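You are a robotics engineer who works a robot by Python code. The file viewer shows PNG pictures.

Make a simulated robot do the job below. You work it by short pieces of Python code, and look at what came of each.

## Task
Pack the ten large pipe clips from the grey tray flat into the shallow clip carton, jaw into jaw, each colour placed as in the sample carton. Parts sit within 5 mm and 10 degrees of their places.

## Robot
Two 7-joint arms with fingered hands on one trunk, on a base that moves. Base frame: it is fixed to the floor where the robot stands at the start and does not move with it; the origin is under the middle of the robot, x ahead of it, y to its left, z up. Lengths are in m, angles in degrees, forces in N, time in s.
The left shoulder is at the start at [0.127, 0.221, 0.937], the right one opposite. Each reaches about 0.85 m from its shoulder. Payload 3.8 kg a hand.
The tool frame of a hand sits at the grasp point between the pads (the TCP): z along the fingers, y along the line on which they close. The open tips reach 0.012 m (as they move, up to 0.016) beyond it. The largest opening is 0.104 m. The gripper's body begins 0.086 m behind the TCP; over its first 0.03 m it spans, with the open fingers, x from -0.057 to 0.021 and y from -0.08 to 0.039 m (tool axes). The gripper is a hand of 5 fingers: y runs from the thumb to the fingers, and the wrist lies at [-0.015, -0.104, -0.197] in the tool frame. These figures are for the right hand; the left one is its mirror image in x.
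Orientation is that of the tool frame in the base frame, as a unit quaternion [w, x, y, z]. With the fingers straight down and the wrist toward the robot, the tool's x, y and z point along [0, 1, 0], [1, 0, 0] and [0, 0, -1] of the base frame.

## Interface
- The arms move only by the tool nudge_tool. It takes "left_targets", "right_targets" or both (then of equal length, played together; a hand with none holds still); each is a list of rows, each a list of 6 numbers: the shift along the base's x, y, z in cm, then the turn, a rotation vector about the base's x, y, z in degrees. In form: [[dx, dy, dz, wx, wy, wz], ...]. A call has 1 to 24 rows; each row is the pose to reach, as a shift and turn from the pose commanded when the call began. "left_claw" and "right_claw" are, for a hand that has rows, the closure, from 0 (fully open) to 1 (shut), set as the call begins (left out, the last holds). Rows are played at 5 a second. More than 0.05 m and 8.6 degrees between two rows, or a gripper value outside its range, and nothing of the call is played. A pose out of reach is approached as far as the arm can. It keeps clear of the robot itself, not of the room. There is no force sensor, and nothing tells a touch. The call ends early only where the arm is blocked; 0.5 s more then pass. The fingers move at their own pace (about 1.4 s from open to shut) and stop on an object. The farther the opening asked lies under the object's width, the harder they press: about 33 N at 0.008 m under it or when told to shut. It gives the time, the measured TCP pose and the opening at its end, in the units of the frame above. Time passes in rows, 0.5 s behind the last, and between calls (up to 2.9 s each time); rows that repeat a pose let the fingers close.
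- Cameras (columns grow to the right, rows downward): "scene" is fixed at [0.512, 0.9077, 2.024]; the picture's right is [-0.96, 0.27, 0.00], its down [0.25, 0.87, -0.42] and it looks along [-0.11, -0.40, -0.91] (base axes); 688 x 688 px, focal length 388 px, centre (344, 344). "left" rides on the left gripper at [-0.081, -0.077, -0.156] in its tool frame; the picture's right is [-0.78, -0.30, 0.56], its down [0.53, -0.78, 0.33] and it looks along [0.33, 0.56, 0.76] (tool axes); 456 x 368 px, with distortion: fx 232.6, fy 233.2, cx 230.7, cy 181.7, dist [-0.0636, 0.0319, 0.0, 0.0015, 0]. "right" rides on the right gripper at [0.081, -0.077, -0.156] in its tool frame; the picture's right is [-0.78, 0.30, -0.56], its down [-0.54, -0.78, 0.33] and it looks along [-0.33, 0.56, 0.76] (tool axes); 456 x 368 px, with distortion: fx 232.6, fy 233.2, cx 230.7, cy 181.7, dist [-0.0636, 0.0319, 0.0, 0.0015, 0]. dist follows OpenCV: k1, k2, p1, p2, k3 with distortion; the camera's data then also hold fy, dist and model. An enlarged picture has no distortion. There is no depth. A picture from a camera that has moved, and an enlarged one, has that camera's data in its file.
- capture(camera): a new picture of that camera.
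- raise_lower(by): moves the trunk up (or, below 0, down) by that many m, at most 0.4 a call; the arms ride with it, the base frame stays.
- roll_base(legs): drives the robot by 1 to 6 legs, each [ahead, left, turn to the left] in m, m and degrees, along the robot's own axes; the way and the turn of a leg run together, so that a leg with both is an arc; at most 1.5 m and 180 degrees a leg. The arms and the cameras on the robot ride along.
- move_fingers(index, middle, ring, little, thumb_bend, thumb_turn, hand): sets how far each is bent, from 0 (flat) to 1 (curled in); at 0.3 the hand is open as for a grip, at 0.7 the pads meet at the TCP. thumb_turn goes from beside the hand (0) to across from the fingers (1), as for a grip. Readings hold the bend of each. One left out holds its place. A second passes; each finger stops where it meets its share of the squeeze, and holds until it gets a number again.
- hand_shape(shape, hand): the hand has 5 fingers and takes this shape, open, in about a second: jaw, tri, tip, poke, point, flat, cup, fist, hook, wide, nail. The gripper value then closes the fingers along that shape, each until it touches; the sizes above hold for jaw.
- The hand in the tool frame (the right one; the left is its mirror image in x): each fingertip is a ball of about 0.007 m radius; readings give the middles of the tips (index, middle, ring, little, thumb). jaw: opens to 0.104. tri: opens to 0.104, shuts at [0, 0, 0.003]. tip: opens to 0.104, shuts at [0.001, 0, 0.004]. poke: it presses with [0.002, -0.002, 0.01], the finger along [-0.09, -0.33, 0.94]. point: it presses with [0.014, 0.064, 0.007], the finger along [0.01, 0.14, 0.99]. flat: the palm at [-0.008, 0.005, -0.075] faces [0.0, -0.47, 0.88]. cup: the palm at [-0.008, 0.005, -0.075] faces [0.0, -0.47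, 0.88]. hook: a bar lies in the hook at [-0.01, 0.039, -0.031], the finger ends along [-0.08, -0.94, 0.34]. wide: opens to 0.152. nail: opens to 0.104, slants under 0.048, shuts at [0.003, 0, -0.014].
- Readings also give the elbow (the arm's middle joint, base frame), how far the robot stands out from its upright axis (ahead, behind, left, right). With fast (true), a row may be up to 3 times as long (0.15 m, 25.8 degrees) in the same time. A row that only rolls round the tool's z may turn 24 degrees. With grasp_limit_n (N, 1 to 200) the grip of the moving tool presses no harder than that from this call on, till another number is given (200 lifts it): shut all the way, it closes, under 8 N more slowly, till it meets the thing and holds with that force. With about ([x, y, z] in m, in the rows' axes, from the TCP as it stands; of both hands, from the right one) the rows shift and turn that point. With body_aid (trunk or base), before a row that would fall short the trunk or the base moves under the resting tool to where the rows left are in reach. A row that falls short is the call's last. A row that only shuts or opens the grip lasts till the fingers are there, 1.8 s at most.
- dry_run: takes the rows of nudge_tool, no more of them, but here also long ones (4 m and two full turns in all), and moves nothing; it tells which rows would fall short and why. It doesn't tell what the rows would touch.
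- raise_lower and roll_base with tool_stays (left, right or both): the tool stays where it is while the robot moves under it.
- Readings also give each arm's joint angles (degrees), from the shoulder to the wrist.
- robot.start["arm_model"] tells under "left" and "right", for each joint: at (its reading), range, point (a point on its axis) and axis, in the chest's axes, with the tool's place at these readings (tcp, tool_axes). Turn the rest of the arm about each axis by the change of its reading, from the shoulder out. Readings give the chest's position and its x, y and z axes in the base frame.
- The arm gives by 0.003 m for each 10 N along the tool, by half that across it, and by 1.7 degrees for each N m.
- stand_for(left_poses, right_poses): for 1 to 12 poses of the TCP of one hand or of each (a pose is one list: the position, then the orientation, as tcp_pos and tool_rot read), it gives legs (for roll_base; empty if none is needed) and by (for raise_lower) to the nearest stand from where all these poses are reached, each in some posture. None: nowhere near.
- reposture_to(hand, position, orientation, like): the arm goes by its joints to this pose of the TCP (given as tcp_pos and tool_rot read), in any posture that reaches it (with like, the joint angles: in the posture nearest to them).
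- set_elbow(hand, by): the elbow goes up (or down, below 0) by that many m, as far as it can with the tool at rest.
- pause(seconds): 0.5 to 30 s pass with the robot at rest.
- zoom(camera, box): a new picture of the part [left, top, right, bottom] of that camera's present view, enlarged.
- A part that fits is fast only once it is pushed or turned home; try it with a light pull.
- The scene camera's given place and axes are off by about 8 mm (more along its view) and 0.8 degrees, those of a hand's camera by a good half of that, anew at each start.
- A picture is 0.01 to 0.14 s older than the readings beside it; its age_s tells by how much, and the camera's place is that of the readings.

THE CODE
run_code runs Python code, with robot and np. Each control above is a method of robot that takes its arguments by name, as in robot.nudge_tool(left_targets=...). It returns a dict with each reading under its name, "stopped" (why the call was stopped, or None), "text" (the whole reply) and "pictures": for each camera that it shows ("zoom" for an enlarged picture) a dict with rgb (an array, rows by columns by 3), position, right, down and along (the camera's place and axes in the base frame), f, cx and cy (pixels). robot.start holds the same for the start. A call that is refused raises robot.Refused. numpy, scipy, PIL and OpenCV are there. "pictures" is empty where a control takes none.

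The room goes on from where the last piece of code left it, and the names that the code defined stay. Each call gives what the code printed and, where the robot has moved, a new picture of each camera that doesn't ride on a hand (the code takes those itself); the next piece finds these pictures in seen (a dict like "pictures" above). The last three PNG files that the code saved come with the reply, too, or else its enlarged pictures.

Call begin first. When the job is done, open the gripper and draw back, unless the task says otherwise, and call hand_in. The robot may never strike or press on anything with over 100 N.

Request:
begin()

```text
The code runs in /workdir/runs/start0.
clock: 0.0
left_tcp_pos: [0.3598, 0.3871, 1.0989]
left_tool_rot: [0.0, 0.708, 0.706, 0.0]
left_grip_width: 0.1038
left_shape: jaw
left_bend: [0.3, 0.3, 0.3, 0.3, 0.3, 0.97]
left_fingertips: [[-0.0067, 0.0576, 0.0037], [0.0106, 0.0587, 0.0039], [0.0285, 0.0604, 0.0003], [0.0428, 0.0571, -0.0191], [0.0001, -0.0592, 0.0021]]
left_joint angles: [44.5, 100.4, 46.5, 105.7, 109.1, -114.6, 25.5]
left_elbow: [0.1208, 0.503, 1.0128]
right_tcp_pos: [0.5022, 0.003, 1.0807]
right_tool_rot: [-0.001, 0.707, 0.707, 0.001]
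right_grip_width: 0.1037
right_shape: jaw
right_bend: [0.3, 0.3, 0.3, 0.3, 0.3, 0.97]
right_fingertips: [[0.0057, 0.0584, 0.0027], [-0.011, 0.0595, 0.0035], [-0.0276, 0.0583, 0.0], [-0.043, 0.0573, -0.0191], [0.0004, -0.059, 0.0023]]
right_joint angles: [143.9, 16.9, -62.5, 89.5, -98.3, 115.0, -111.1]
right_elbow: [0.369, -0.2773, 1.0899]
trunk travel left (down, up): [-0.05, 0.406]
robot x, y, heading: [-0.0003, 0.0012, -0.3]
stands out: [0.578, 0.316, 0.572, 0.355]
chest position: [0.0906, 0.0002, 0.9528]
chest axes: [[0.9097, 0.0, -0.4153], [0.0, 1.0, -0.0001], [0.4153, 0.0001, 0.9097]]
at 0 s; pictures: scene
```

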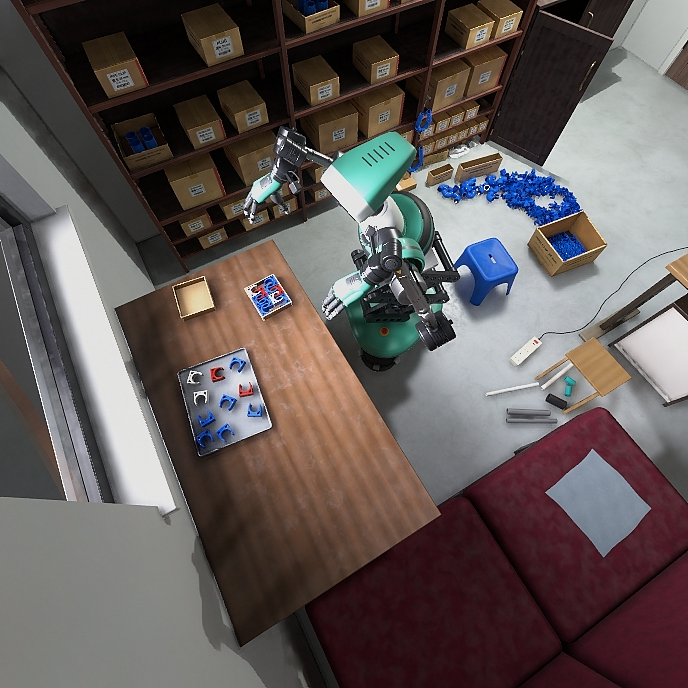

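```python
from PIL import Image
import json
def save(p,name):
    Image.fromarray(p['rgb']).save(name)
for k,v in robot.start.items():
    if k not in('pictures','text'): print(k,v)
p=robot.start['pictures']['scene']
print({k:v for k,v in p.items() if k!='rgb'})
Z={}
for n,b in dict(sample=[235,262,305,332],carton=[160,262,230,332],tray=[168,340,288,460]).items():
    r=robot.zoom(camera='scene',box=b)
    Z[n]=r['pictures']['zoom']
    print({k:(v if k!='rgb' else v.shape) for k,v in Z[n].items()})
    save(Z[n],n+'.png')
```

```text
stopped None
clock 0.0
left_tcp_pos [0.3598, 0.3871, 1.0989]
left_tool_rot [0.0, 0.708, 0.706, 0.0]
left_grip_width 0.1038
left_shape jaw
left_bend [0.3, 0.3, 0.3, 0.3, 0.3, 0.97]
left_fingertips [[-0.0067, 0.0576, 0.0037], [0.0106, 0.0587, 0.0039], [0.0285, 0.0604, 0.0003], [0.0428, 0.0571, -0.0191], [0.0001, -0.0592, 0.0021]]
left_joint angles [44.5, 100.4, 46.5, 105.7, 109.1, -114.6, 25.5]
left_elbow [0.1208, 0.503, 1.0128]
right_tcp_pos [0.5022, 0.003, 1.0807]
right_tool_rot [-0.001, 0.707, 0.707, 0.001]
right_grip_width 0.1037
right_shape jaw
right_bend [0.3, 0.3, 0.3, 0.3, 0.3, 0.97]
right_fingertips [[0.0057, 0.0584, 0.0027], [-0.011, 0.0595, 0.0035], [-0.0276, 0.0583, 0.0], [-0.043, 0.0573, -0.0191], [0.0004, -0.059, 0.0023]]
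right_joint angles [143.9, 16.9, -62.5, 89.5, -98.3, 115.0, -111.1]
right_elbow [0.369, -0.2773, 1.0899]
trunk travel left (down, up) [-0.05, 0.406]
robot x, y, heading [-0.0003, 0.0012, -0.3]
stands out [0.578, 0.316, 0.572, 0.355]
chest position [0.0906, 0.0002, 0.9528]
chest axes [[0.9097, 0.0, -0.4153], [0.0, 1.0, -0.0001], [0.4153, 0.0001, 0.9097]]
arm_model {'left': {'at': [44.52, 100.43, 46.52, 105.68, 109.09, -114.59, 25.54], 'range': [[-66.0, 170.0], [-23.0, 147.0], [-147.0, 147.0], [2.0, 144.0], [-164.0, 164.0], [-115.0, 115.0], [-172.0, 172.0]], 'point': [[0.0396, 0.152, 0.0002], [0.0396, 0.221, 0.0002], [0.0285, 0.3072, 0.0115], [0.0022, 0.5043, 0.0672], [0.0011, 0.4901, 0.1753], [0.0066, 0.4026, 0.3804], [0.055, 0.4025, 0.3542]], 'axis': [[0.0, -1.0, -0.0001], [0.7128, 0.0, 0.7014], [0.127, -0.9835, -0.1291], [0.9919, 0.1246, 0.0265], [-0.0247, 0.3924, -0.9195], [-0.2063, -0.902, -0.3793], [-0.8792, 0.0007, 0.4765]], 'slides': [False, False, False, False, False, False, False], 'tcp': [0.1835, 0.3874, 0.2443], 'tool_axes': [[0.0009, 1.0, 0.0003], [0.9097, -0.0009, 0.4153], [0.4153, -0.0001, -0.9097]]}, 'right': {'at': [143.85, 16.93, -62.46, 89.47, -98.31, 115.0, -111.1], 'range': [[-66.0, 170.0], [-23.0, 147.0], [-147.0, 147.0], [2.0, 144.0], [-164.0, 164.0], [-115.0, 115.0], [-172.0, 172.0]], 'point': [[0.0396, -0.1522, 0.0001], [0.0396, -0.2212, 0.0001], [0.089, -0.2467, 0.0678], [0.1978, -0.2812, 0.24], [0.1918, -0.2013, 0.314], [0.1437, -0.0127, 0.4229], [0.192, -0.0127, 0.3966]], 'axis': [[0.0, -1.0, -0.0001], [0.8077, 0.0001, -0.5896], [0.564, -0.2913, 0.7727], [-0.7956, -0.4424, 0.414], [-0.216, 0.8455, 0.4883], [-0.4452, 0.3598, -0.82], [0.8789, 0.0003, -0.477]], 'slides': [False, False, False, False, False, False, False], 'tcp': [0.3205, 0.0024, 0.2867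], 'tool_axes': [[-0.0003, 1.0, 0.0], [0.9099, 0.0003, 0.4148], [0.4148, 0.0002, -0.9099]]}}
{'position': array([0.512 , 0.9077, 2.024 ]), 'right': array([-0.962,  0.273,  0.   ]), 'down': array([ 0.2482,  0.8747, -0.4163]), 'along': array([-0.1137, -0.4005, -0.9092]), 'f': 388.4, 'cx': 344.0, 'cy': 344.0, 'age_s': 0.087}
{'position': array([0.512 , 0.9077, 2.024 ]), 'right': array([-0.962,  0.273,  0.   ]), 'down': array([ 0.2482,  0.8747, -0.4163]), 'along': array([-0.1137, -0.4005, -0.9092]), 'f': 3817.0, 'cx': 1071.3, 'cy': 805.9, 'age_s': 0.087, 'rgb': (688, 688, 3)}
{'position': array([0.512 , 0.9077, 2.024 ]), 'right': array([-0.962,  0.273,  0.   ]), 'down': array([ 0.2482,  0.8747, -0.4163]), 'along': array([-0.1137, -0.4005, -0.9092]), 'f': 3817.0, 'cx': 1808.5, 'cy': 805.9, 'age_s': 0.087, 'rgb': (688, 688, 3)}
{'position': array([0.512 , 0.9077, 2.024 ]), 'right': array([-0.962,  0.273,  0.   ]), 'down': array([ 0.2482,  0.8747, -0.4163]), 'along': array([-0.1137, -0.4005, -0.9092]), 'f': 2226.6, 'cx': 1009.1, 'cy': 22.9, 'age_s': 0.087, 'rgb': (688, 688, 3)}
at 0 s; pictures: sample.png, carton.png, tray.png
```

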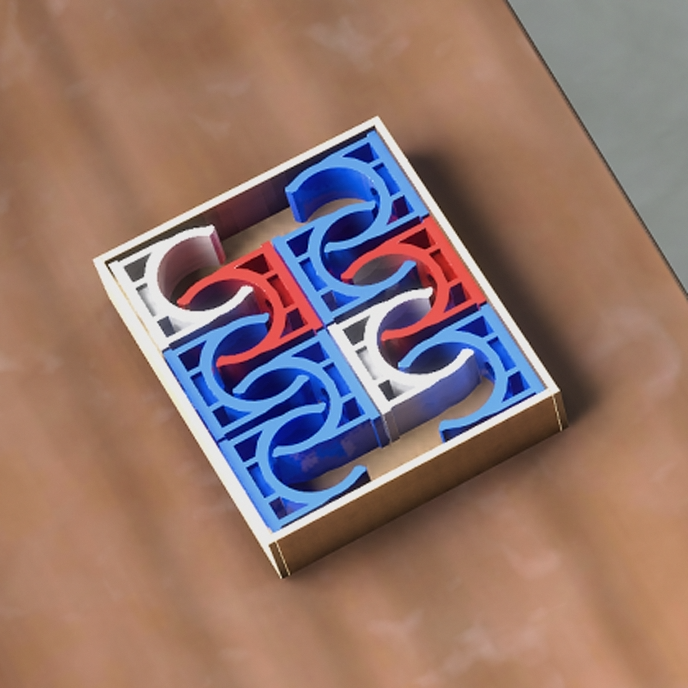

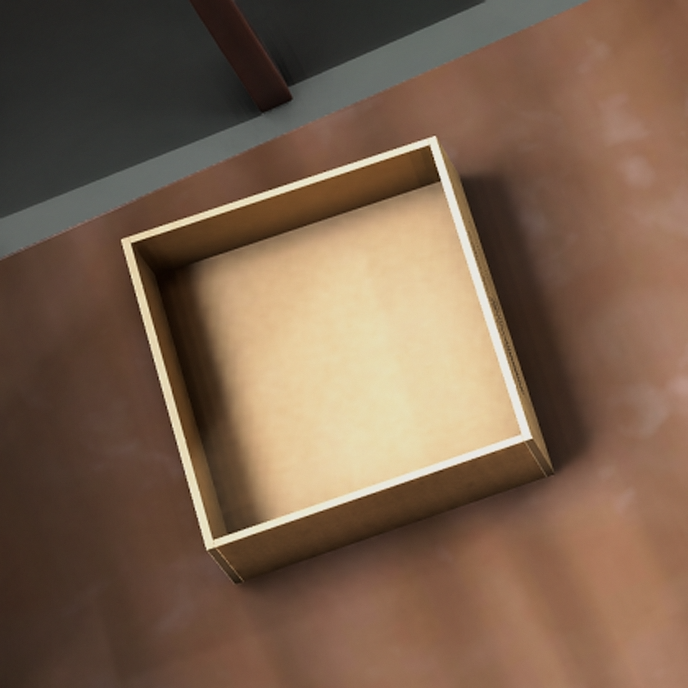

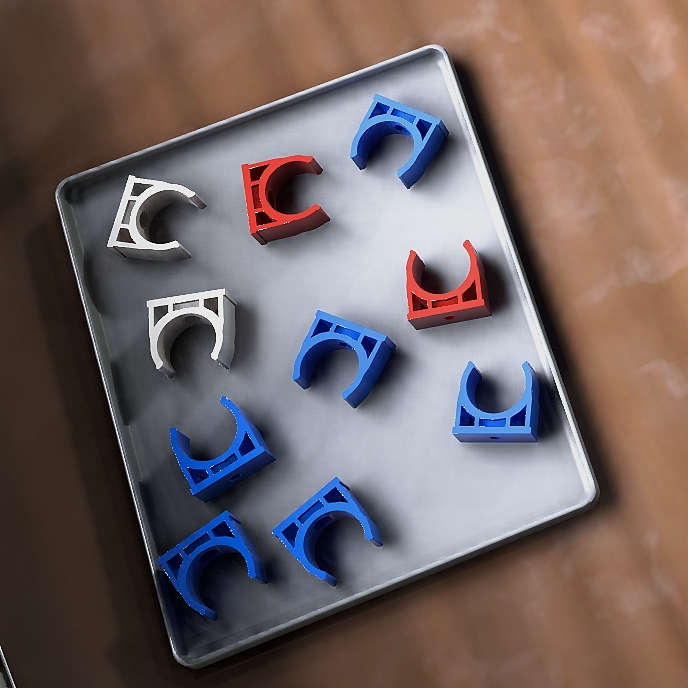

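```python
P={}
for c in ['left','right']:
    r=robot.capture(camera=c)
    P[c]=r['pictures'][c]
    print({k:(v if k!='rgb' else v.shape) for k,v in P[c].items()})
    Image.fromarray(P[c]['rgb']).resize((912,736),Image.LANCZOS).save(c+'.png')
def ray(p,u,v):
    if 'dist' in p and p['dist'] is not None:
        import cv2
        K=np.array([[p['f'],0,p['cx']],[0,p.get('fy',p['f']),p['cy']],[0,0,1]])
        x,y=cv2.undistortPoints(np.array([[[u,v]]],float),K,np.array(p['dist'],float))[0,0]
    else:
        x,y=(u-p['cx'])/p['f'],(v-p['cy'])/p['f']
    d=p['along']+x*p['right']+y*p['down']
    return np.array(p['position']),d/np.linalg.norm(d)
def onz(p,u,v,z):
    o,d=ray(p,u,v); return o+d*(z-o[2])/d[2]
s=robot.start['pictures']['scene']
for z in (0.7,0.75,0.8):
    print(z,[onz(s,*q,z).round(3) for q in [(273,240),(116,308),(440,515),(240,645),(269,297),(194,298),(225,400)]])
```

```text
{'position': array([0.2823, 0.3061, 1.2547]), 'right': array([-0.2978, -0.7759, -0.556 ]), 'down': array([-0.7756,  0.5363, -0.3329]), 'along': array([ 0.5566,  0.3321, -0.7615]), 'f': 232.6, 'cx': 230.7, 'cy': 181.7, 'fy': 233.2, 'dist': array([-0.0636,  0.0319,  0.    ,  0.0015,  0.    ]), 'model': 'radial', 'age_s': 0.024, 'rgb': (368, 456, 3)}
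{'position': array([0.4247, 0.0851, 1.233 ]), 'right': array([ 0.2958, -0.7762,  0.5567]), 'down': array([-0.7769, -0.5346, -0.3326]), 'along': array([ 0.5558, -0.3341, -0.7612]), 'f': 232.6, 'cx': 230.7, 'cy': 181.7, 'fy': 233.2, 'dist': array([-0.0636,  0.0319,  0.    ,  0.0015,  0.    ]), 'model': 'radial', 'age_s': 0.042, 'rgb': (368, 456, 3)}
0.7 [array([ 0.505, -0.229,  0.7  ]), array([ 1.163, -0.068,  0.7  ]), array([0.218, 0.971, 0.7  ]), array([0.873, 1.127, 0.7  ]), array([0.577, 0.046, 0.7  ]), array([ 0.864, -0.031,  0.7  ]), array([0.808, 0.419, 0.7  ])]
0.75 [array([ 0.505, -0.186,  0.75 ]), array([ 1.138, -0.032,  0.75 ]), array([0.23 , 0.968, 0.75 ]), array([0.86 , 1.119, 0.75 ]), array([0.574, 0.078, 0.75 ]), array([0.85 , 0.005, 0.75 ]), array([0.797, 0.437, 0.75 ])]
0.8 [array([ 0.505, -0.143,  0.8  ]), array([1.114, 0.005, 0.8  ]), array([0.241, 0.966, 0.8  ]), array([0.846, 1.111, 0.8  ]), array([0.572, 0.111, 0.8  ]), array([0.837, 0.04 , 0.8  ]), array([0.786, 0.456, 0.8  ])]
at 0 s; pictures: left.png, right.png
```

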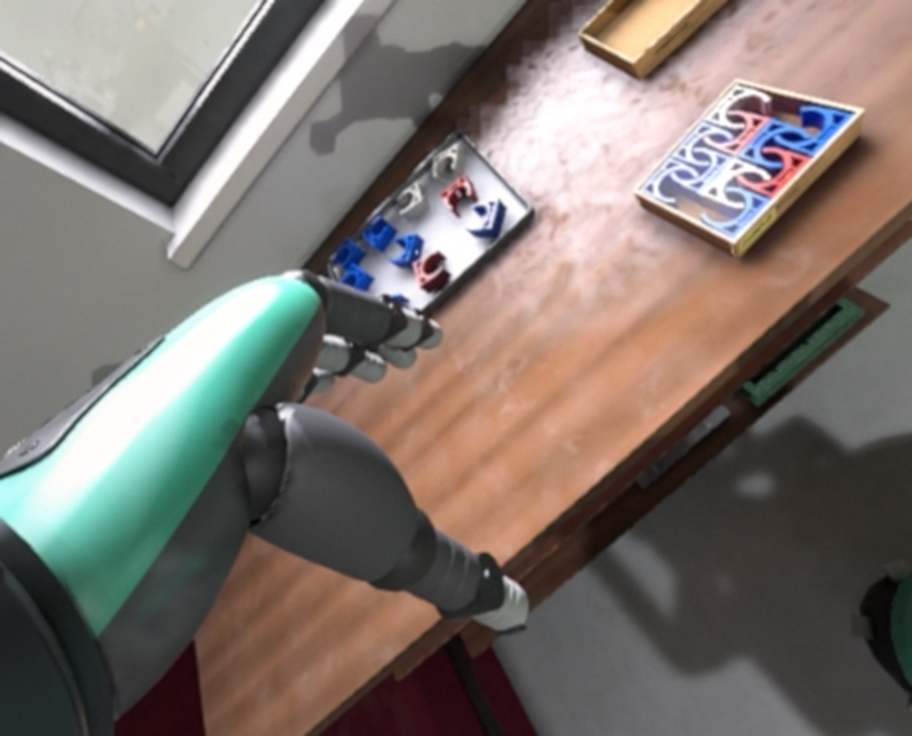

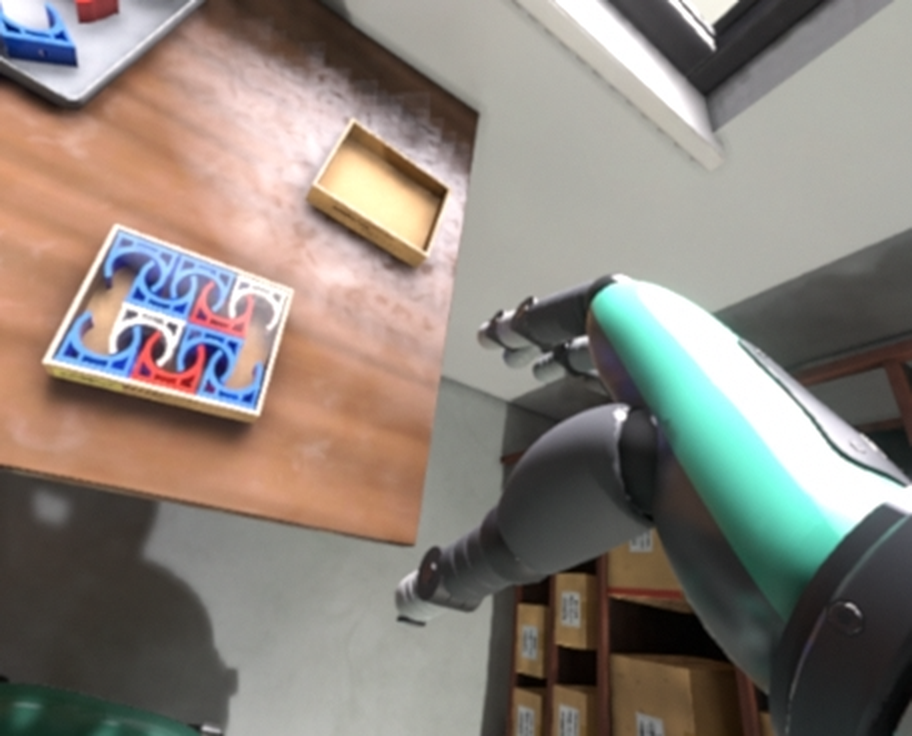

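```python
def tri(obs):
    A=np.zeros((3,3));b=np.zeros(3);rs=[]
    for p,u,v in obs:
        o,d=ray(p,u,v);M=np.eye(3)-np.outer(d,d);A+=M;b+=M@o;rs.append((M,o))
    x=np.linalg.solve(A,b)
    return x,[round(float(np.linalg.norm(M@(x-o))),4) for M,o in rs]
for a,b,c in [((378,117),(260,415),(865,108)),((94,260),(292,288),(736,80)),((273,545),(116,226),(636,192)),((559,388),(44,362),(733,243))]:
    print(tri([(Z['sample'],*a),(P['right'],b[0]/2,b[1]/2),(P['left'],c[0]/2,c[1]/2)]), tri([(P['right'],b[0]/2,b[1]/2),(P['left'],c[0]/2,c[1]/2)]))
for a,b in [((436,137),(428,256)),((122,240),(449,189)),((210,546),(353,119)),((531,437),(313,184))]:
    print(tri([(Z['carton'],*a),(P['right'],b[0]/2,b[1]/2)]))
print(tri([(s,273,240),(P['right'],207,272)]),tri([(s,116,308),(P['right'],239,56)]))
r=robot.zoom(camera='right',box=[10,90,160,240]);zs=r['pictures']['zoom'];save(zs,'a.png')
r=robot.zoom(camera='right',box=[145,50,235,140]);zc=r['pictures']['zoom'];save(zc,'b.png')
r=robot.zoom(camera='left',box=[310,20,440,150]);zl=r['pictures']['zoom'];save(zl,'c.png')
print({k:(v if k!='rgb' else v.shape) for k,v in zs.items()})
```

```text
(array([0.53817786, 0.06990188, 0.87654072]), [0.004, 0.0037, 0.0027]) (array([0.54392274, 0.06702677, 0.8690263 ]), [0.0011, 0.0011])
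(array([0.64587711, 0.103236  , 0.87780713]), [0.003, 0.0035, 0.0026]) (array([0.65427376, 0.10099406, 0.86921831]), [0.0006, 0.0006])
(array([0.60913741, 0.22978759, 0.87262576]), [0.005, 0.0051, 0.0039]) (array([0.61860721, 0.23038039, 0.86286355]), [0.0015, 0.0015])
(array([0.50151942, 0.1987913 , 0.87350234]), [0.0052, 0.005, 0.0052]) (array([0.50866699, 0.19944903, 0.86173089]), [0.002, 0.002])
(array([0.77222145, 0.01123889, 0.87767756]), [0.0025, 0.0025])
(array([0.88460352, 0.02480773, 0.87594049]), [0.0011, 0.0011])
(array([0.86975188, 0.15497712, 0.87527799]), [0.0037, 0.0037])
(array([0.75809343, 0.14245763, 0.87466192]), [0.0031, 0.0031])
(array([ 0.50854842, -0.09434055,  0.86009547]), [0.0037, 0.0037]) (array([1.08914658, 0.04147413, 0.85524183]), [0.0039, 0.0039])
{'position': array([0.4247, 0.0851, 1.233 ]), 'right': array([ 0.2958, -0.7762,  0.5567]), 'down': array([-0.7769, -0.5346, -0.3326]), 'along': array([ 0.5558, -0.3341, -0.7612]), 'f': 559.2, 'cx': 577.0, 'cy': 227.5, 'age_s': 0.042, 'rgb': (373, 456, 3)}
at 0 s; pictures: a.png, b.png, c.png
```

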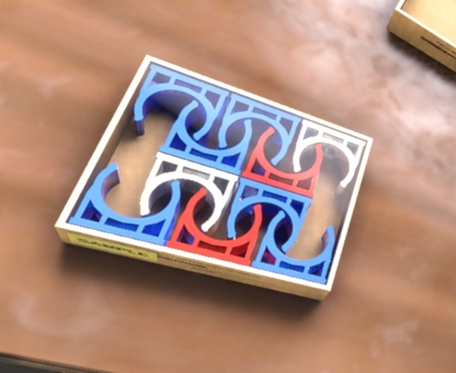

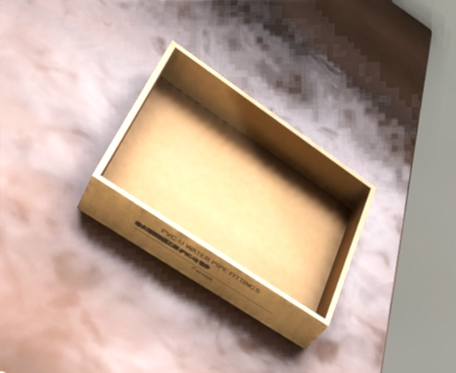

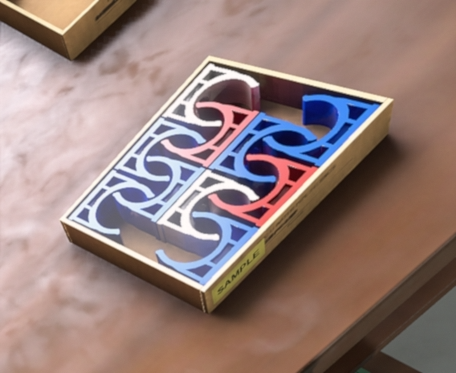

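```python
import time
r=robot.zoom(camera='scene',box=[230,110,470,390]);save(r['pictures']['zoom'],'a.png')
r=robot.zoom(camera='left',box=[280,110,456,300]);save(r['pictures']['zoom'],'b.png')
r=robot.zoom(camera='scene',box=[240,270,298,328]);save(r['pictures']['zoom'],'c.png')
import os
print(os.cpu_count())
for z in (0.845,):
    print(z,[onz(s,*q,z).round(3) for q in [(273,240),(116,308),(440,515),(240,645)]])
    print([onz(Z['tray'],*q,z+0.01).round(3) for q in [(445,42),(55,182),(178,668),(600,500)]])
```

```text
2
0.845 [array([ 0.506, -0.104,  0.845]), array([1.092, 0.039, 0.845]), array([0.251, 0.964, 0.845]), array([0.834, 1.103, 0.845])]
[array([0.681, 0.316, 0.855]), array([0.906, 0.341, 0.855]), array([0.872, 0.625, 0.855]), array([0.648, 0.599, 0.855])]
at 0 s; pictures: a.png, b.png, c.png
```

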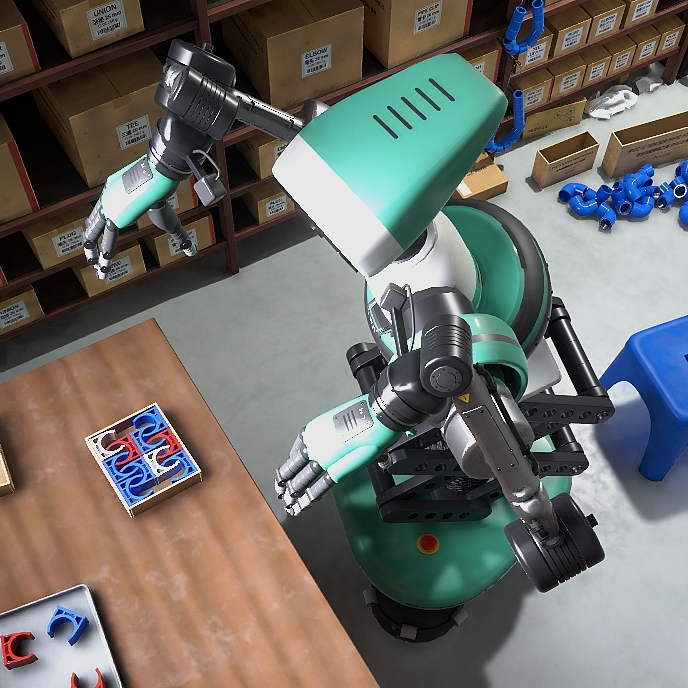

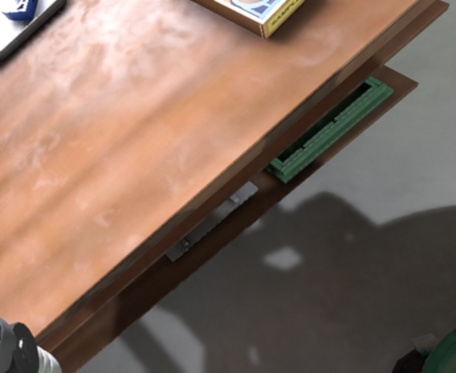

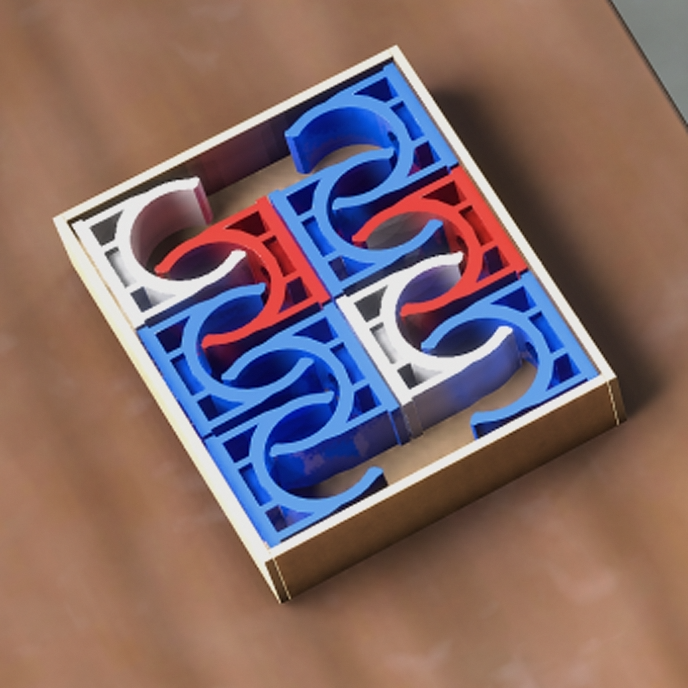

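```python
lib=r'''
import numpy as np, cv2, pickle
from PIL import Image, ImageDraw
from scipy.spatial.transform import Rotation as Rot
from scipy.optimize import least_squares
np.set_printoptions(precision=4,suppress=True,linewidth=160)
def q2R(q): return Rot.from_quat([q[1],q[2],q[3],q[0]]).as_matrix()
def R2q(R):
    q=Rot.from_matrix(R).as_quat(); return [float(q[3]),float(q[0]),float(q[1]),float(q[2])]
R0=np.array([[0,1,0],[1,0,0],[0,0,-1.]]).T
def Rz(a): return Rot.from_euler('z',a,degrees=True).as_matrix()
def Rx(a): return Rot.from_euler('x',a,degrees=True).as_matrix()
def Ry(a): return Rot.from_euler('y',a,degrees=True).as_matrix()
def down(yaw): return Rz(yaw)@R0
def yawof(R): return np.degrees(np.arctan2(R[1,1],R[0,1]))
AM=robot.start['arm_model']
def fk(h,q):
    m=AM[h];R=np.eye(3);t=np.zeros(3);pts=[];axs=[]
    for i in range(7):
        p=np.array(m['point'][i]);a=np.array(m['axis'][i]);a=a/np.linalg.norm(a)
        pts.append(R@p+t);axs.append(R@a)
        th=np.radians(q[i]-m['at'][i]);K=np.array([[0,-a[2],a[1]],[a[2],0,-a[0]],[-a[1],a[0],0]])
        Ri=np.eye(3)+np.sin(th)*K+(1-np.cos(th))*K@K
        t=R@(p-Ri@p)+t;R=R@Ri
    return R@np.array(m['tcp'])+t,R@np.array(m['tool_axes']).T,np.array(pts),np.array(axs)
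'''
open('lib.py','w').write(lib);exec(lib)
r=robot.capture(camera='right')
print(r['text']);print(r.keys())
r=robot.pause(seconds=0.5)
print(r['text'])
r=robot.capture(camera='right');print(r['pictures']['right']['position'])
```

```text
taken
dict_keys(['stopped', 'text', 'taken', 'pictures'])
clock: 0.5
left_tcp_pos: [0.3599, 0.387, 1.0989]
left_tool_rot: [0.0, 0.708, 0.706, 0.0]
left_grip_width: 0.1038
left_shape: jaw
left_bend: [0.3, 0.3, 0.3, 0.3, 0.3, 0.97]
left_fingertips: [[-0.0067, 0.0576, 0.0037], [0.0106, 0.0587, 0.0039], [0.0285, 0.0604, 0.0003], [0.0428, 0.0571, -0.0191], [0.0001, -0.0592, 0.0021]]
left_joint angles: [44.5, 100.4, 46.5, 105.7, 109.1, -114.6, 25.5]
left_elbow: [0.1208, 0.503, 1.0128]
right_tcp_pos: [0.5021, 0.0031, 1.0807]
right_tool_rot: [-0.001, 0.707, 0.707, 0.001]
right_grip_width: 0.1037
right_shape: jaw
right_bend: [0.3, 0.3, 0.3, 0.3, 0.3, 0.97]
right_fingertips: [[0.0057, 0.0584, 0.0027], [-0.011, 0.0595, 0.0035], [-0.0276, 0.0583, 0.0], [-0.043, 0.0573, -0.0191], [0.0004, -0.059, 0.0023]]
right_joint angles: [143.9, 16.9, -62.5, 89.5, -98.3, 115.0, -111.1]
right_elbow: [0.369, -0.2773, 1.0899]
trunk travel left (down, up): [-0.05, 0.406]
robot x, y, heading: [-0.0003, 0.0012, -0.3]
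stands out: [0.578, 0.316, 0.572, 0.355]
chest position: [0.0906, 0.0002, 0.9528]
chest axes: [[0.9097, 0.0, -0.4153], [0.0, 1.0, -0.0001], [0.4153, 0.0001, 0.9097]]
[0.4246 0.0852 1.233 ]
at 1 s; pictures: scene
```

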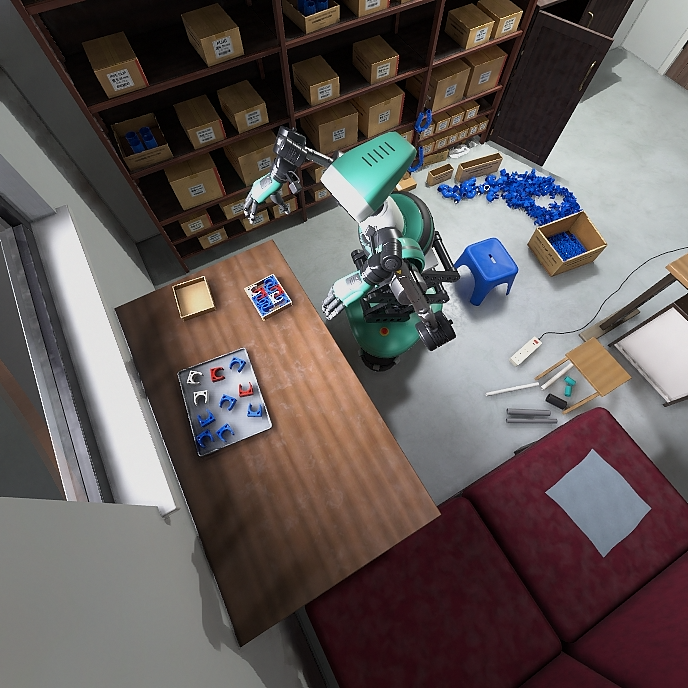

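```python
ST=r0=robot.start
for h in ['left','right']:
  for name,pt in [('carton',[0.82,0.08,0.87]),('tray',[0.78,0.47,0.87]),('far',[0.86,0.57,0.87])]:
    for yaws in ([14],[-30,14,60],[-76,14,104]):
        poses=[pt+R2q(down(y)) for y in yaws]
        try:
            r=robot.stand_for(**{h+'_poses':poses})
            print(h,name,yaws,r['text'].replace('\n',' | '))
        except robot.Refused as e: print(h,name,yaws,'REF',e)
r=robot.dry_run(right_targets=[[5,5,0,0,0,0],[30,8,-10,0,0,0]])
print(r)
```

```text
left carton [14] legs: [[0.15, 0.0, 0.0]] | by: 0.0
left carton [-30, 14, 60] legs: [[0.15, -0.15, 0.0]] | by: 0.0
left carton [-76, 14, 104] legs: [[0.225, -0.15, 0.0]] | by: 0.0
left tray [14] legs: [[0.15, 0.0, 0.0]] | by: 0.0
left tray [-30, 14, 60] legs: [[0.15, 0.075, 0.0]] | by: 0.0
left tray [-76, 14, 104] legs: [[0.225, 0.075, 0.0]] | by: 0.0
left far [14] legs: [[0.225, 0.075, 0.0]] | by: 0.0
left far [-30, 14, 60] legs: [[0.15, 0.3, 0.0], [0.0, 0.0, -15.0]] | by: 0.0
left far [-76, 14, 104] legs: [[0.15, 0.3, 0.0], [0.0, 0.0, -30.0]] | by: 0.0
right carton [14] legs: [[0.15, 0.075, 0.0]] | by: 0.0
right carton [-30, 14, 60] legs: [[0.225, 0.075, 0.0]] | by: 0.0
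right carton [-76, 14, 104] legs: [[0.225, 0.075, 0.0], [0.0, 0.0, 15.0]] | by: 0.0
right tray [14] legs: [[0.15, 0.3, 0.0], [0.0, 0.0, 15.0]] | by: 0.0
right tray [-30, 14, 60] legs: [[0.15, 0.375, 0.0], [0.0, 0.0, 15.0]] | by: 0.0
right tray [-76, 14, 104] legs: [[0.15, 0.375, 0.0], [0.0, 0.0, 30.0]] | by: 0.0
right far [14] legs: [[0.15, 0.375, 0.0], [0.0, 0.0, 30.0]] | by: 0.0
right far [-30, 14, 60] legs: [[0.15, 0.3, 0.0], [0.0, 0.0, 60.0]] | by: 0.0
right far [-76, 14, 104] legs: [[0.15, 0.375, 0.0], [0.0, 0.0, 90.0]] | by: 0.1
{'stopped': None, 'text': 'right hand would fall short: row 2 (row 2: the arm is stretched; short by 0.09 m and 0.0 degrees; no clear posture reaches the last pose from here; it does with the base 0.2 m ahead and 0.0 to the left; with body_aid the robot looks for a place from which the rows are in reach)\nright fingertips at the last pose, as now bent (base frame): [[0.859, 0.088, 0.978], [0.86, 0.071, 0.977], [0.86, 0.054, 0.981], [0.858, 0.039, 1.0], [0.742, 0.082, 0.979]]', 'right hand would fall short': 'row 2 (row 2: the arm is stretched; short by 0.09 m and 0.0 degrees; no clear posture reaches the last pose from here; it does with the base 0.2 m ahead and 0.0 to the left; with body_aid the robot looks for a place from which the rows are in reach)', 'right fingertips at the last pose, as now bent (base frame)': [[0.859, 0.088, 0.978], [0.86, 0.071, 0.977], [0.86, 0.054, 0.981], [0.858, 0.039, 1.0], [0.742, 0.082, 0.979]], 'pictures': {}}
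at 1 s; pictures: scene
```

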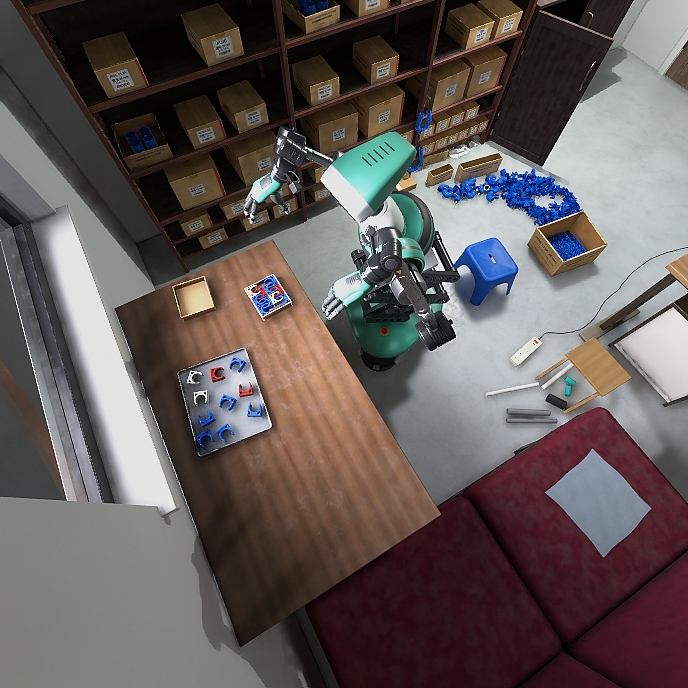

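```python
lib2=r'''
S=dict(robot.start)
def upd(r):
    for k,v in r.items():
        if k not in('pictures','text'): S[k]=v
    if r.get('stopped'): print('STOPPED:',r['stopped'])
    return r
def pose(h): return np.array(S[h+'_tcp_pos'],float),q2R(S[h+'_tool_rot'])
def brief(h=None):
    for hh in ([h] if h else ['left','right']):
        p,R=pose(hh);print(hh,p,'yaw %.1f'%yawof(R),'z',R[:,2],'w',S[hh+'_grip_width'],'q',S[hh+'_joint angles'],'elb',S[hh+'_elbow'])
def body(): print({k:S[k] for k in ['clock','robot x, y, heading','stands out','chest position','chest axes','trunk travel left (down, up)']})
'''
open('lib2.py','w').write(lib2);exec(lib2)
for d in (0.08,0.08):
    r=upd(robot.raise_lower(by=d));brief();body()
```

```text
left [0.3627 0.3875 1.1767] yaw -0.2 z [-0.0014 -0.0071 -1.    ] w 0.1038 q [45.2, 102.7, 28.0, 107.0, 108.8, -104.8, 23.6] elb [0.0717, 0.5002, 1.1202]
right [0.5042 0.0027 1.1581] yaw 0.2 z [-0.0071 -0.0014 -1.    ] w 0.1037 q [135.3, 18.5, -69.5, 87.1, -98.2, 107.6, -114.1] elb [0.3351, -0.2914, 1.1899]
{'clock': 2.0, 'robot x, y, heading': [-0.0002, 0.0012, -0.3], 'stands out': [0.58, 0.316, 0.573, 0.36], 'chest position': [0.0512, 0.0004, 1.0496], 'chest axes': [[0.9613, -0.0001, -0.2754], [0.0, 1.0, -0.0004], [0.2754, 0.0004, 0.9613]], 'trunk travel left (down, up)': [-0.13, 0.326]}
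left [0.3589 0.3873 1.2571] yaw -0.2 z [-0.0028  0.0057 -1.    ] w 0.1038 q [36.6, 107.5, 22.4, 105.7, 110.0, -96.8, 21.4] elb [0.0331, 0.4987, 1.2301]
right [0.5023 0.0041 1.238 ] yaw 0.2 z [-0.0085  0.0028 -1.    ] w 0.1037 q [129.1, 18.2, -74.1, 82.8, -98.3, 102.6, -117.1] elb [0.3001, -0.2844, 1.2802]
{'clock': 3.6, 'robot x, y, heading': [-0.0003, 0.0012, -0.3], 'stands out': [0.579, 0.316, 0.568, 0.358], 'chest position': [0.0177, 0.0, 1.1357], 'chest axes': [[0.9868, 0.0, -0.1619], [0.0, 1.0, -0.0002], [0.1619, 0.0002, 0.9868]], 'trunk travel left (down, up)': [-0.21, 0.246]}
at 4 s; pictures: scene
```

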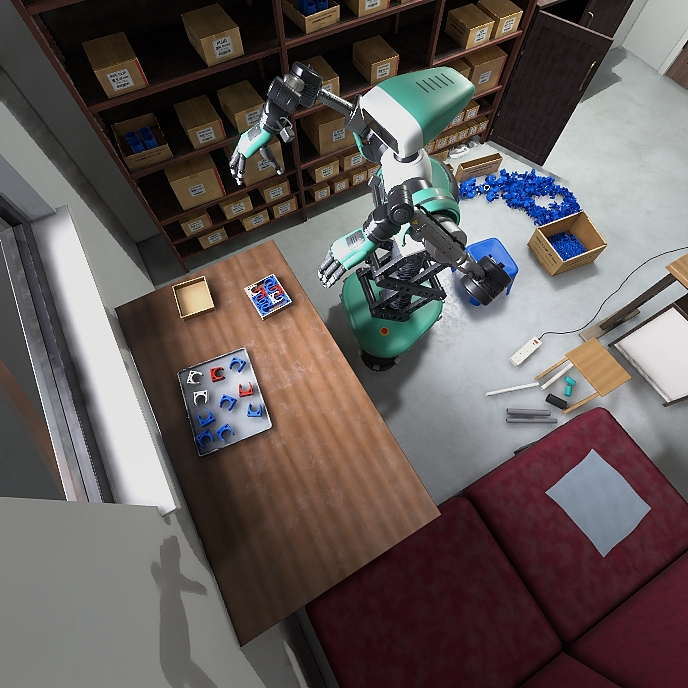

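```python
def proj(p,X):
    X=np.atleast_2d(X)-np.array(p['position'])
    x=X@p['right']/(X@p['along']);y=X@p['down']/(X@p['along'])
    if p.get('dist') is not None:
        k1,k2,p1,p2,k3=p['dist'];r2=x*x+y*y;f=1+k1*r2+k2*r2*r2+k3*r2**3
        x,y=x*f+2*p1*x*y+p2*(r2+2*x*x),y*f+p1*(r2+2*y*y)+2*p2*x*y
    return np.c_[p['cx']+p['f']*x,p['cy']+p.get('fy',p['f'])*y]
z=robot.zoom(camera='scene',box=[290,200,470,380])['pictures']['zoom']
im=Image.fromarray(z['rgb']);d=ImageDraw.Draw(im)
for h,col in [(0.0,'yellow'),(0.25,'red')]:
    for x in (0,0.1,0.2,0.3):
        q=proj(z,[[x,-0.3,h],[x,0.3,h]]);d.line([tuple(q[0]),tuple(q[1])],fill=col);d.text(tuple(q[1]),str(x),fill=col)
im.save('a.png')
for c in ['left','right']:
    P[c]=robot.capture(camera=c)['pictures'][c]
    Image.fromarray(P[c]['rgb']).resize((912,736),Image.LANCZOS).save(c+'.png')
```

```text
at 4 s; pictures: a.png, left.png, right.png
```

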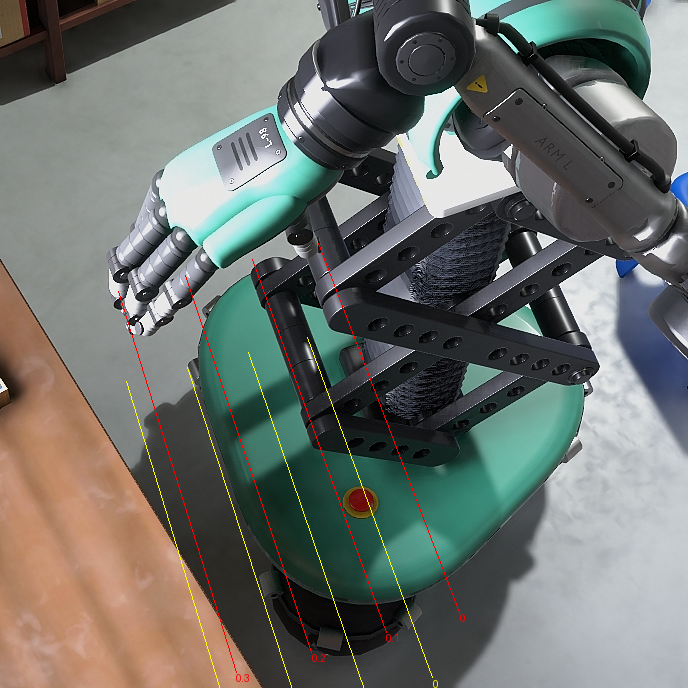

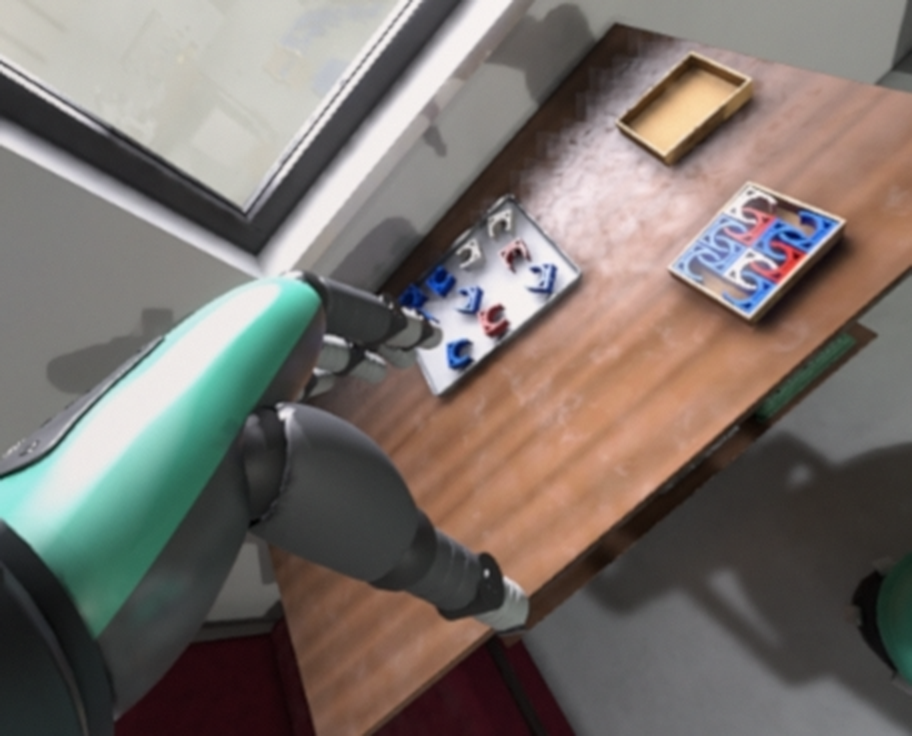

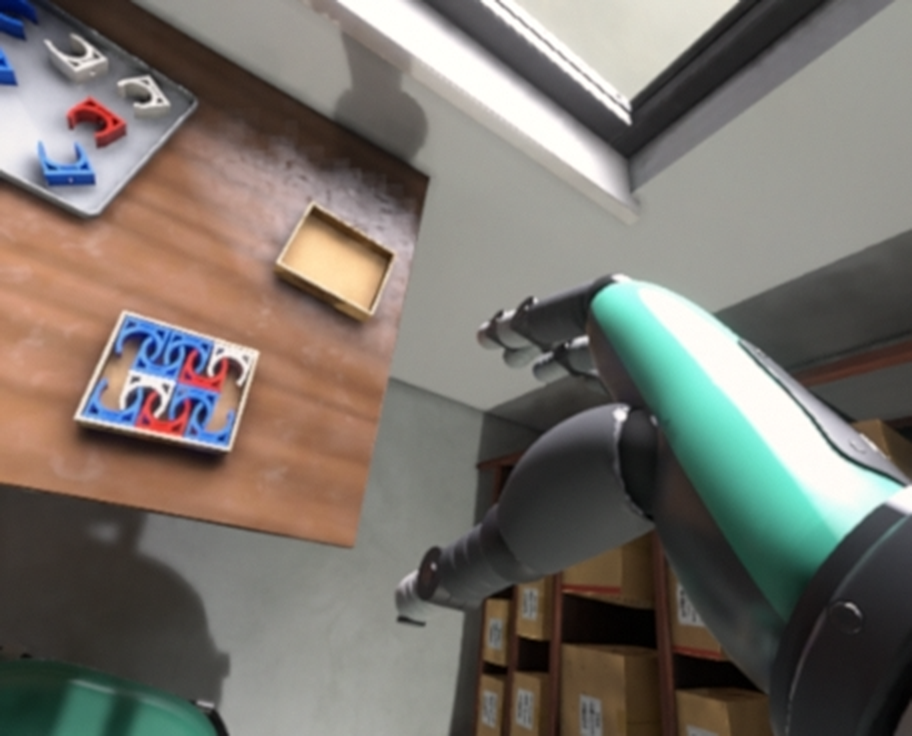

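```python
L0=dict(position=np.array([0.2823, 0.3061, 1.2547]),right=np.array([-0.2978, -0.7759, -0.556 ]),down=np.array([-0.7756,  0.5363, -0.3329]),along=np.array([ 0.5566,  0.3321, -0.7615]),f=232.6,cx=230.7,cy=181.7,fy=233.2,dist=P['left']['dist'])
Rr0=dict(L0,position=np.array([0.4247, 0.0851, 1.233 ]),right=np.array([ 0.2958, -0.7762,  0.5567]),down=np.array([-0.7769, -0.5346, -0.3326]),along=np.array([ 0.5558, -0.3341, -0.7612]))
print('shelf corner',tri([(L0,444,153),(P['left'],438,167.5)]))
print('table corner',tri([(Rr0,207,272),(P['right'],176.5,273),(s,273,240)]))
print('far corner',tri([(Rr0,239,56),(P['right'],214.5,89),(P['left'],307,12),(s,116,308)]))
print([onz(P['left'],u/2,v/2,0.848) for u,v in [(912,255),(530,600),(345,736)]])
for z in (0.2,0.3,0.4,0.5): print(z,onz(L0,444,153,z),onz(P['left'],438,167.5,z))
```

```text
shelf corner (array([ 0.5924, -0.0794,  0.2271]), [0.0011, 0.0011])
table corner (array([ 0.5115, -0.1021,  0.8514]), [0.0024, 0.005, 0.0065])
far corner (array([1.0926, 0.0414, 0.8568]), [0.0027, 0.0073, 0.0082, 0.0069])
[array([0.4835, 0.0497, 0.848 ]), array([0.3438, 0.5833, 0.848 ]), array([0.2783, 0.9297, 0.848 ])]
0.2 [ 0.5997 -0.0902  0.2   ] [ 0.6004 -0.0875  0.2   ]
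0.3 [ 0.5696 -0.0526  0.3   ] [ 0.5742 -0.055   0.3   ]
0.4 [ 0.5395 -0.0151  0.4   ] [ 0.5479 -0.0225  0.4   ]
0.5 [0.5094 0.0225 0.5   ] [0.5217 0.0101 0.5   ]
at 4 s; pictures: none, as the robot has not moved
```

```python
lib3=r'''
T0=np.array([0.511,-0.102]);TA=13.0
Tn=np.array([np.cos(np.radians(TA)),np.sin(np.radians(TA))]);Tt=np.array([-Tn[1],Tn[0]])
def stand(dist,s,head=TA,**kw):
    g=T0-dist*Tn+s*Tt
    x,y,h=S['robot x, y, heading'];d=Rz(-h)[:2,:2]@(g-np.array([x,y]))
    if abs(head-h)>1.5:
        upd(robot.roll_base(legs=[[0,0,float(head-h)]],**kw))
        x,y,h=S['robot x, y, heading'];d=Rz(-h)[:2,:2]@(g-np.array([x,y]))
    r=upd(robot.roll_base(legs=[[float(d[0]),float(d[1]),0]],**kw))
    x,y,h=S['robot x, y, heading'];e=np.array([x,y])-T0
    print('stand dist %.3f s %.3f head %.1f'%(-e@Tn,e@Tt,h))
def path(p0,Ra,p1,Rb,step=0.03,ast=6.0):
    w=Rot.from_matrix(Rb@Ra.T).as_rotvec(degrees=True)
    n=int(max(1,np.ceil(np.linalg.norm(p1-p0)/step),np.ceil(np.linalg.norm(w)/ast)))
    return [(p0+(p1-p0)*i/n,Rot.from_rotvec(w*i/n,degrees=True).as_matrix()@Ra) for i in range(1,n+1)]
def rows_of(poses,p0,Ra):
    return [[float(v) for v in np.r_[(p-p0)*100,Rot.from_matrix(R@Ra.T).as_rotvec(degrees=True)]] for p,R in poses]
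def goto(h,p,R=None,step=0.03,ast=6.0,claw=None,hold=0,check=True,**kw):
    p=np.array(p,float);p0,Ra=pose(h)
    if R is None: R=Ra
    ps=path(p0,Ra,p,R,step,ast);ps+= [ps[-1]]*hold
    while ps:
        p0,Ra=pose(h)
        rows=rows_of(ps[:24],p0,Ra);ps=ps[24:]
        if check:
            d=robot.dry_run(**{h+'_targets':rows})
            if 'fall short' in d['text'] and h+' hand would fall short' in d:
                raise RuntimeError(d['text'])
        a={h+'_targets':rows};a.update(kw)
        if claw is not None: a[h+'_claw']=claw
        r=upd(robot.nudge_tool(**a))
        if r.get('stopped'): raise RuntimeError(r['text'])
    return r
def cap(c):
    p=robot.capture(camera=c)['pictures'][c];p['cam']=c
    if c!='scene': p['tp'],p['tR']=pose(c)
    return p
def zoom(c,box):
    p=robot.zoom(camera=c,box=[int(round(b)) for b in box])['pictures']['zoom'];p['cam']=c
    if c!='scene': p['tp'],p['tR']=pose(c)
    return p
def show(p,name,k=2):
    a=p['rgb'] if isinstance(p,dict) else p
    Image.fromarray(a).resize((int(a.shape[1]*k),int(a.shape[0]*k)),Image.LANCZOS).save(name)
'''
open('lib3.py','w').write(lib3);exec(lib3)
stand(0.29,0.33);brief();body()
print(robot.dry_run(right_targets=[[1,0,0,0,0,0]]))
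```

```text
stand dist 0.290 s 0.328 head 13.2
left [0.4109 0.614  1.2599] yaw 13.1 z [ 0.0009  0.0044 -1.    ] w 0.1038 q [36.6, 107.6, 22.5, 105.5, 110.1, -96.8, 21.3] elb [0.0697, 0.6467, 1.2308]
right [0.6372 0.2727 1.2416] yaw 13.4 z [-0.0019  0.004  -1.    ] w 0.1037 q [129.3, 18.1, -74.0, 82.7, -98.2, 102.7, -117.1] elb [0.5104, -0.0532, 1.2778]
{'clock': 7.1, 'robot x, y, heading': [0.1548, 0.1527, 13.2], 'stands out': [0.576, 0.344, 0.567, 0.358], 'chest position': [0.1676, 0.1592, 1.1362], 'chest axes': [[0.9607, 0.2274, -0.1595], [-0.2302, 0.9731, 0.0005], [0.1554, 0.0362, 0.9872]], 'trunk travel left (down, up)': [-0.209, 0.248]}
{'stopped': None, 'text': 'every row is in reach\nright fingertips at the last pose, as now bent (base frame): [[0.703, 0.293, 1.238], [0.708, 0.276, 1.237], [0.712, 0.26, 1.241], [0.714, 0.245, 1.26], [0.591, 0.26, 1.239]]', 'every row is in reach': '', 'right fingertips at the last pose, as now bent (base frame)': [[0.703, 0.293, 1.238], [0.708, 0.276, 1.237], [0.712, 0.26, 1.241], [0.714, 0.245, 1.26], [0.591, 0.26, 1.239]], 'pictures': {}}
at 7 s; pictures: scene
```

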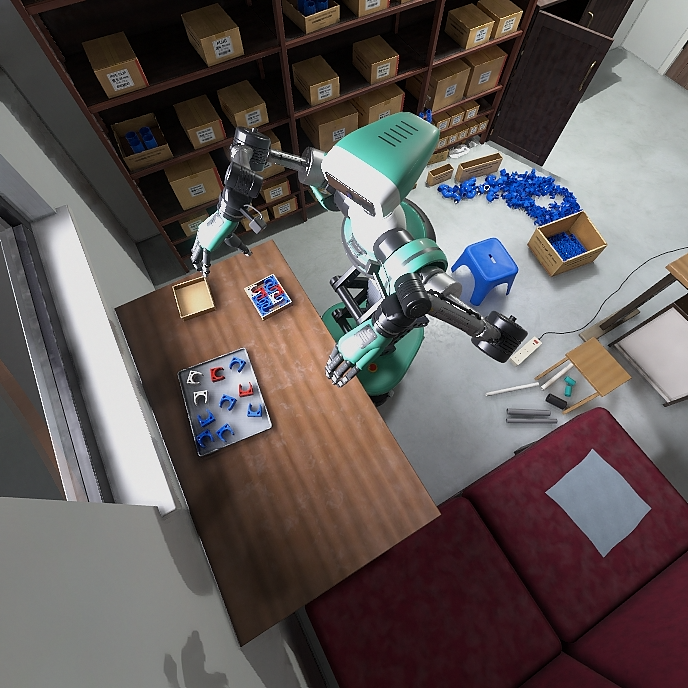

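```python
lib3=lib3.replace("if 'fall short' in d['text'] and h+' hand would fall short' in d:","if 'every row is in reach' not in d['text']:")
open('lib3.py','w').write(lib3);exec(lib3)
goto('right',[0.62,0.11,1.10],down(13));goto('right',[0.62,0.11,0.97],down(13),hold=2);brief('right')
p=cap('right');show(p,'a.png')
print(p['tR'].T@(p['position']-p['tp']),p['tR'].T@p['right'],p['tR'].T@p['along'])
```

```text
right [0.6186 0.1116 0.969 ] yaw 12.9 z [-0.0041 -0.0019 -1.    ] w 0.1037 q [101.6, 62.9, -84.6, 135.2, -119.1, 83.8, -106.4] elb [0.4686, -0.2517, 1.1381]
[ 0.0807 -0.0776 -0.1541] [-0.7757  0.2946 -0.5581] [-0.3354  0.5566  0.76  ]
at 11 s; pictures: scene, a.png
```

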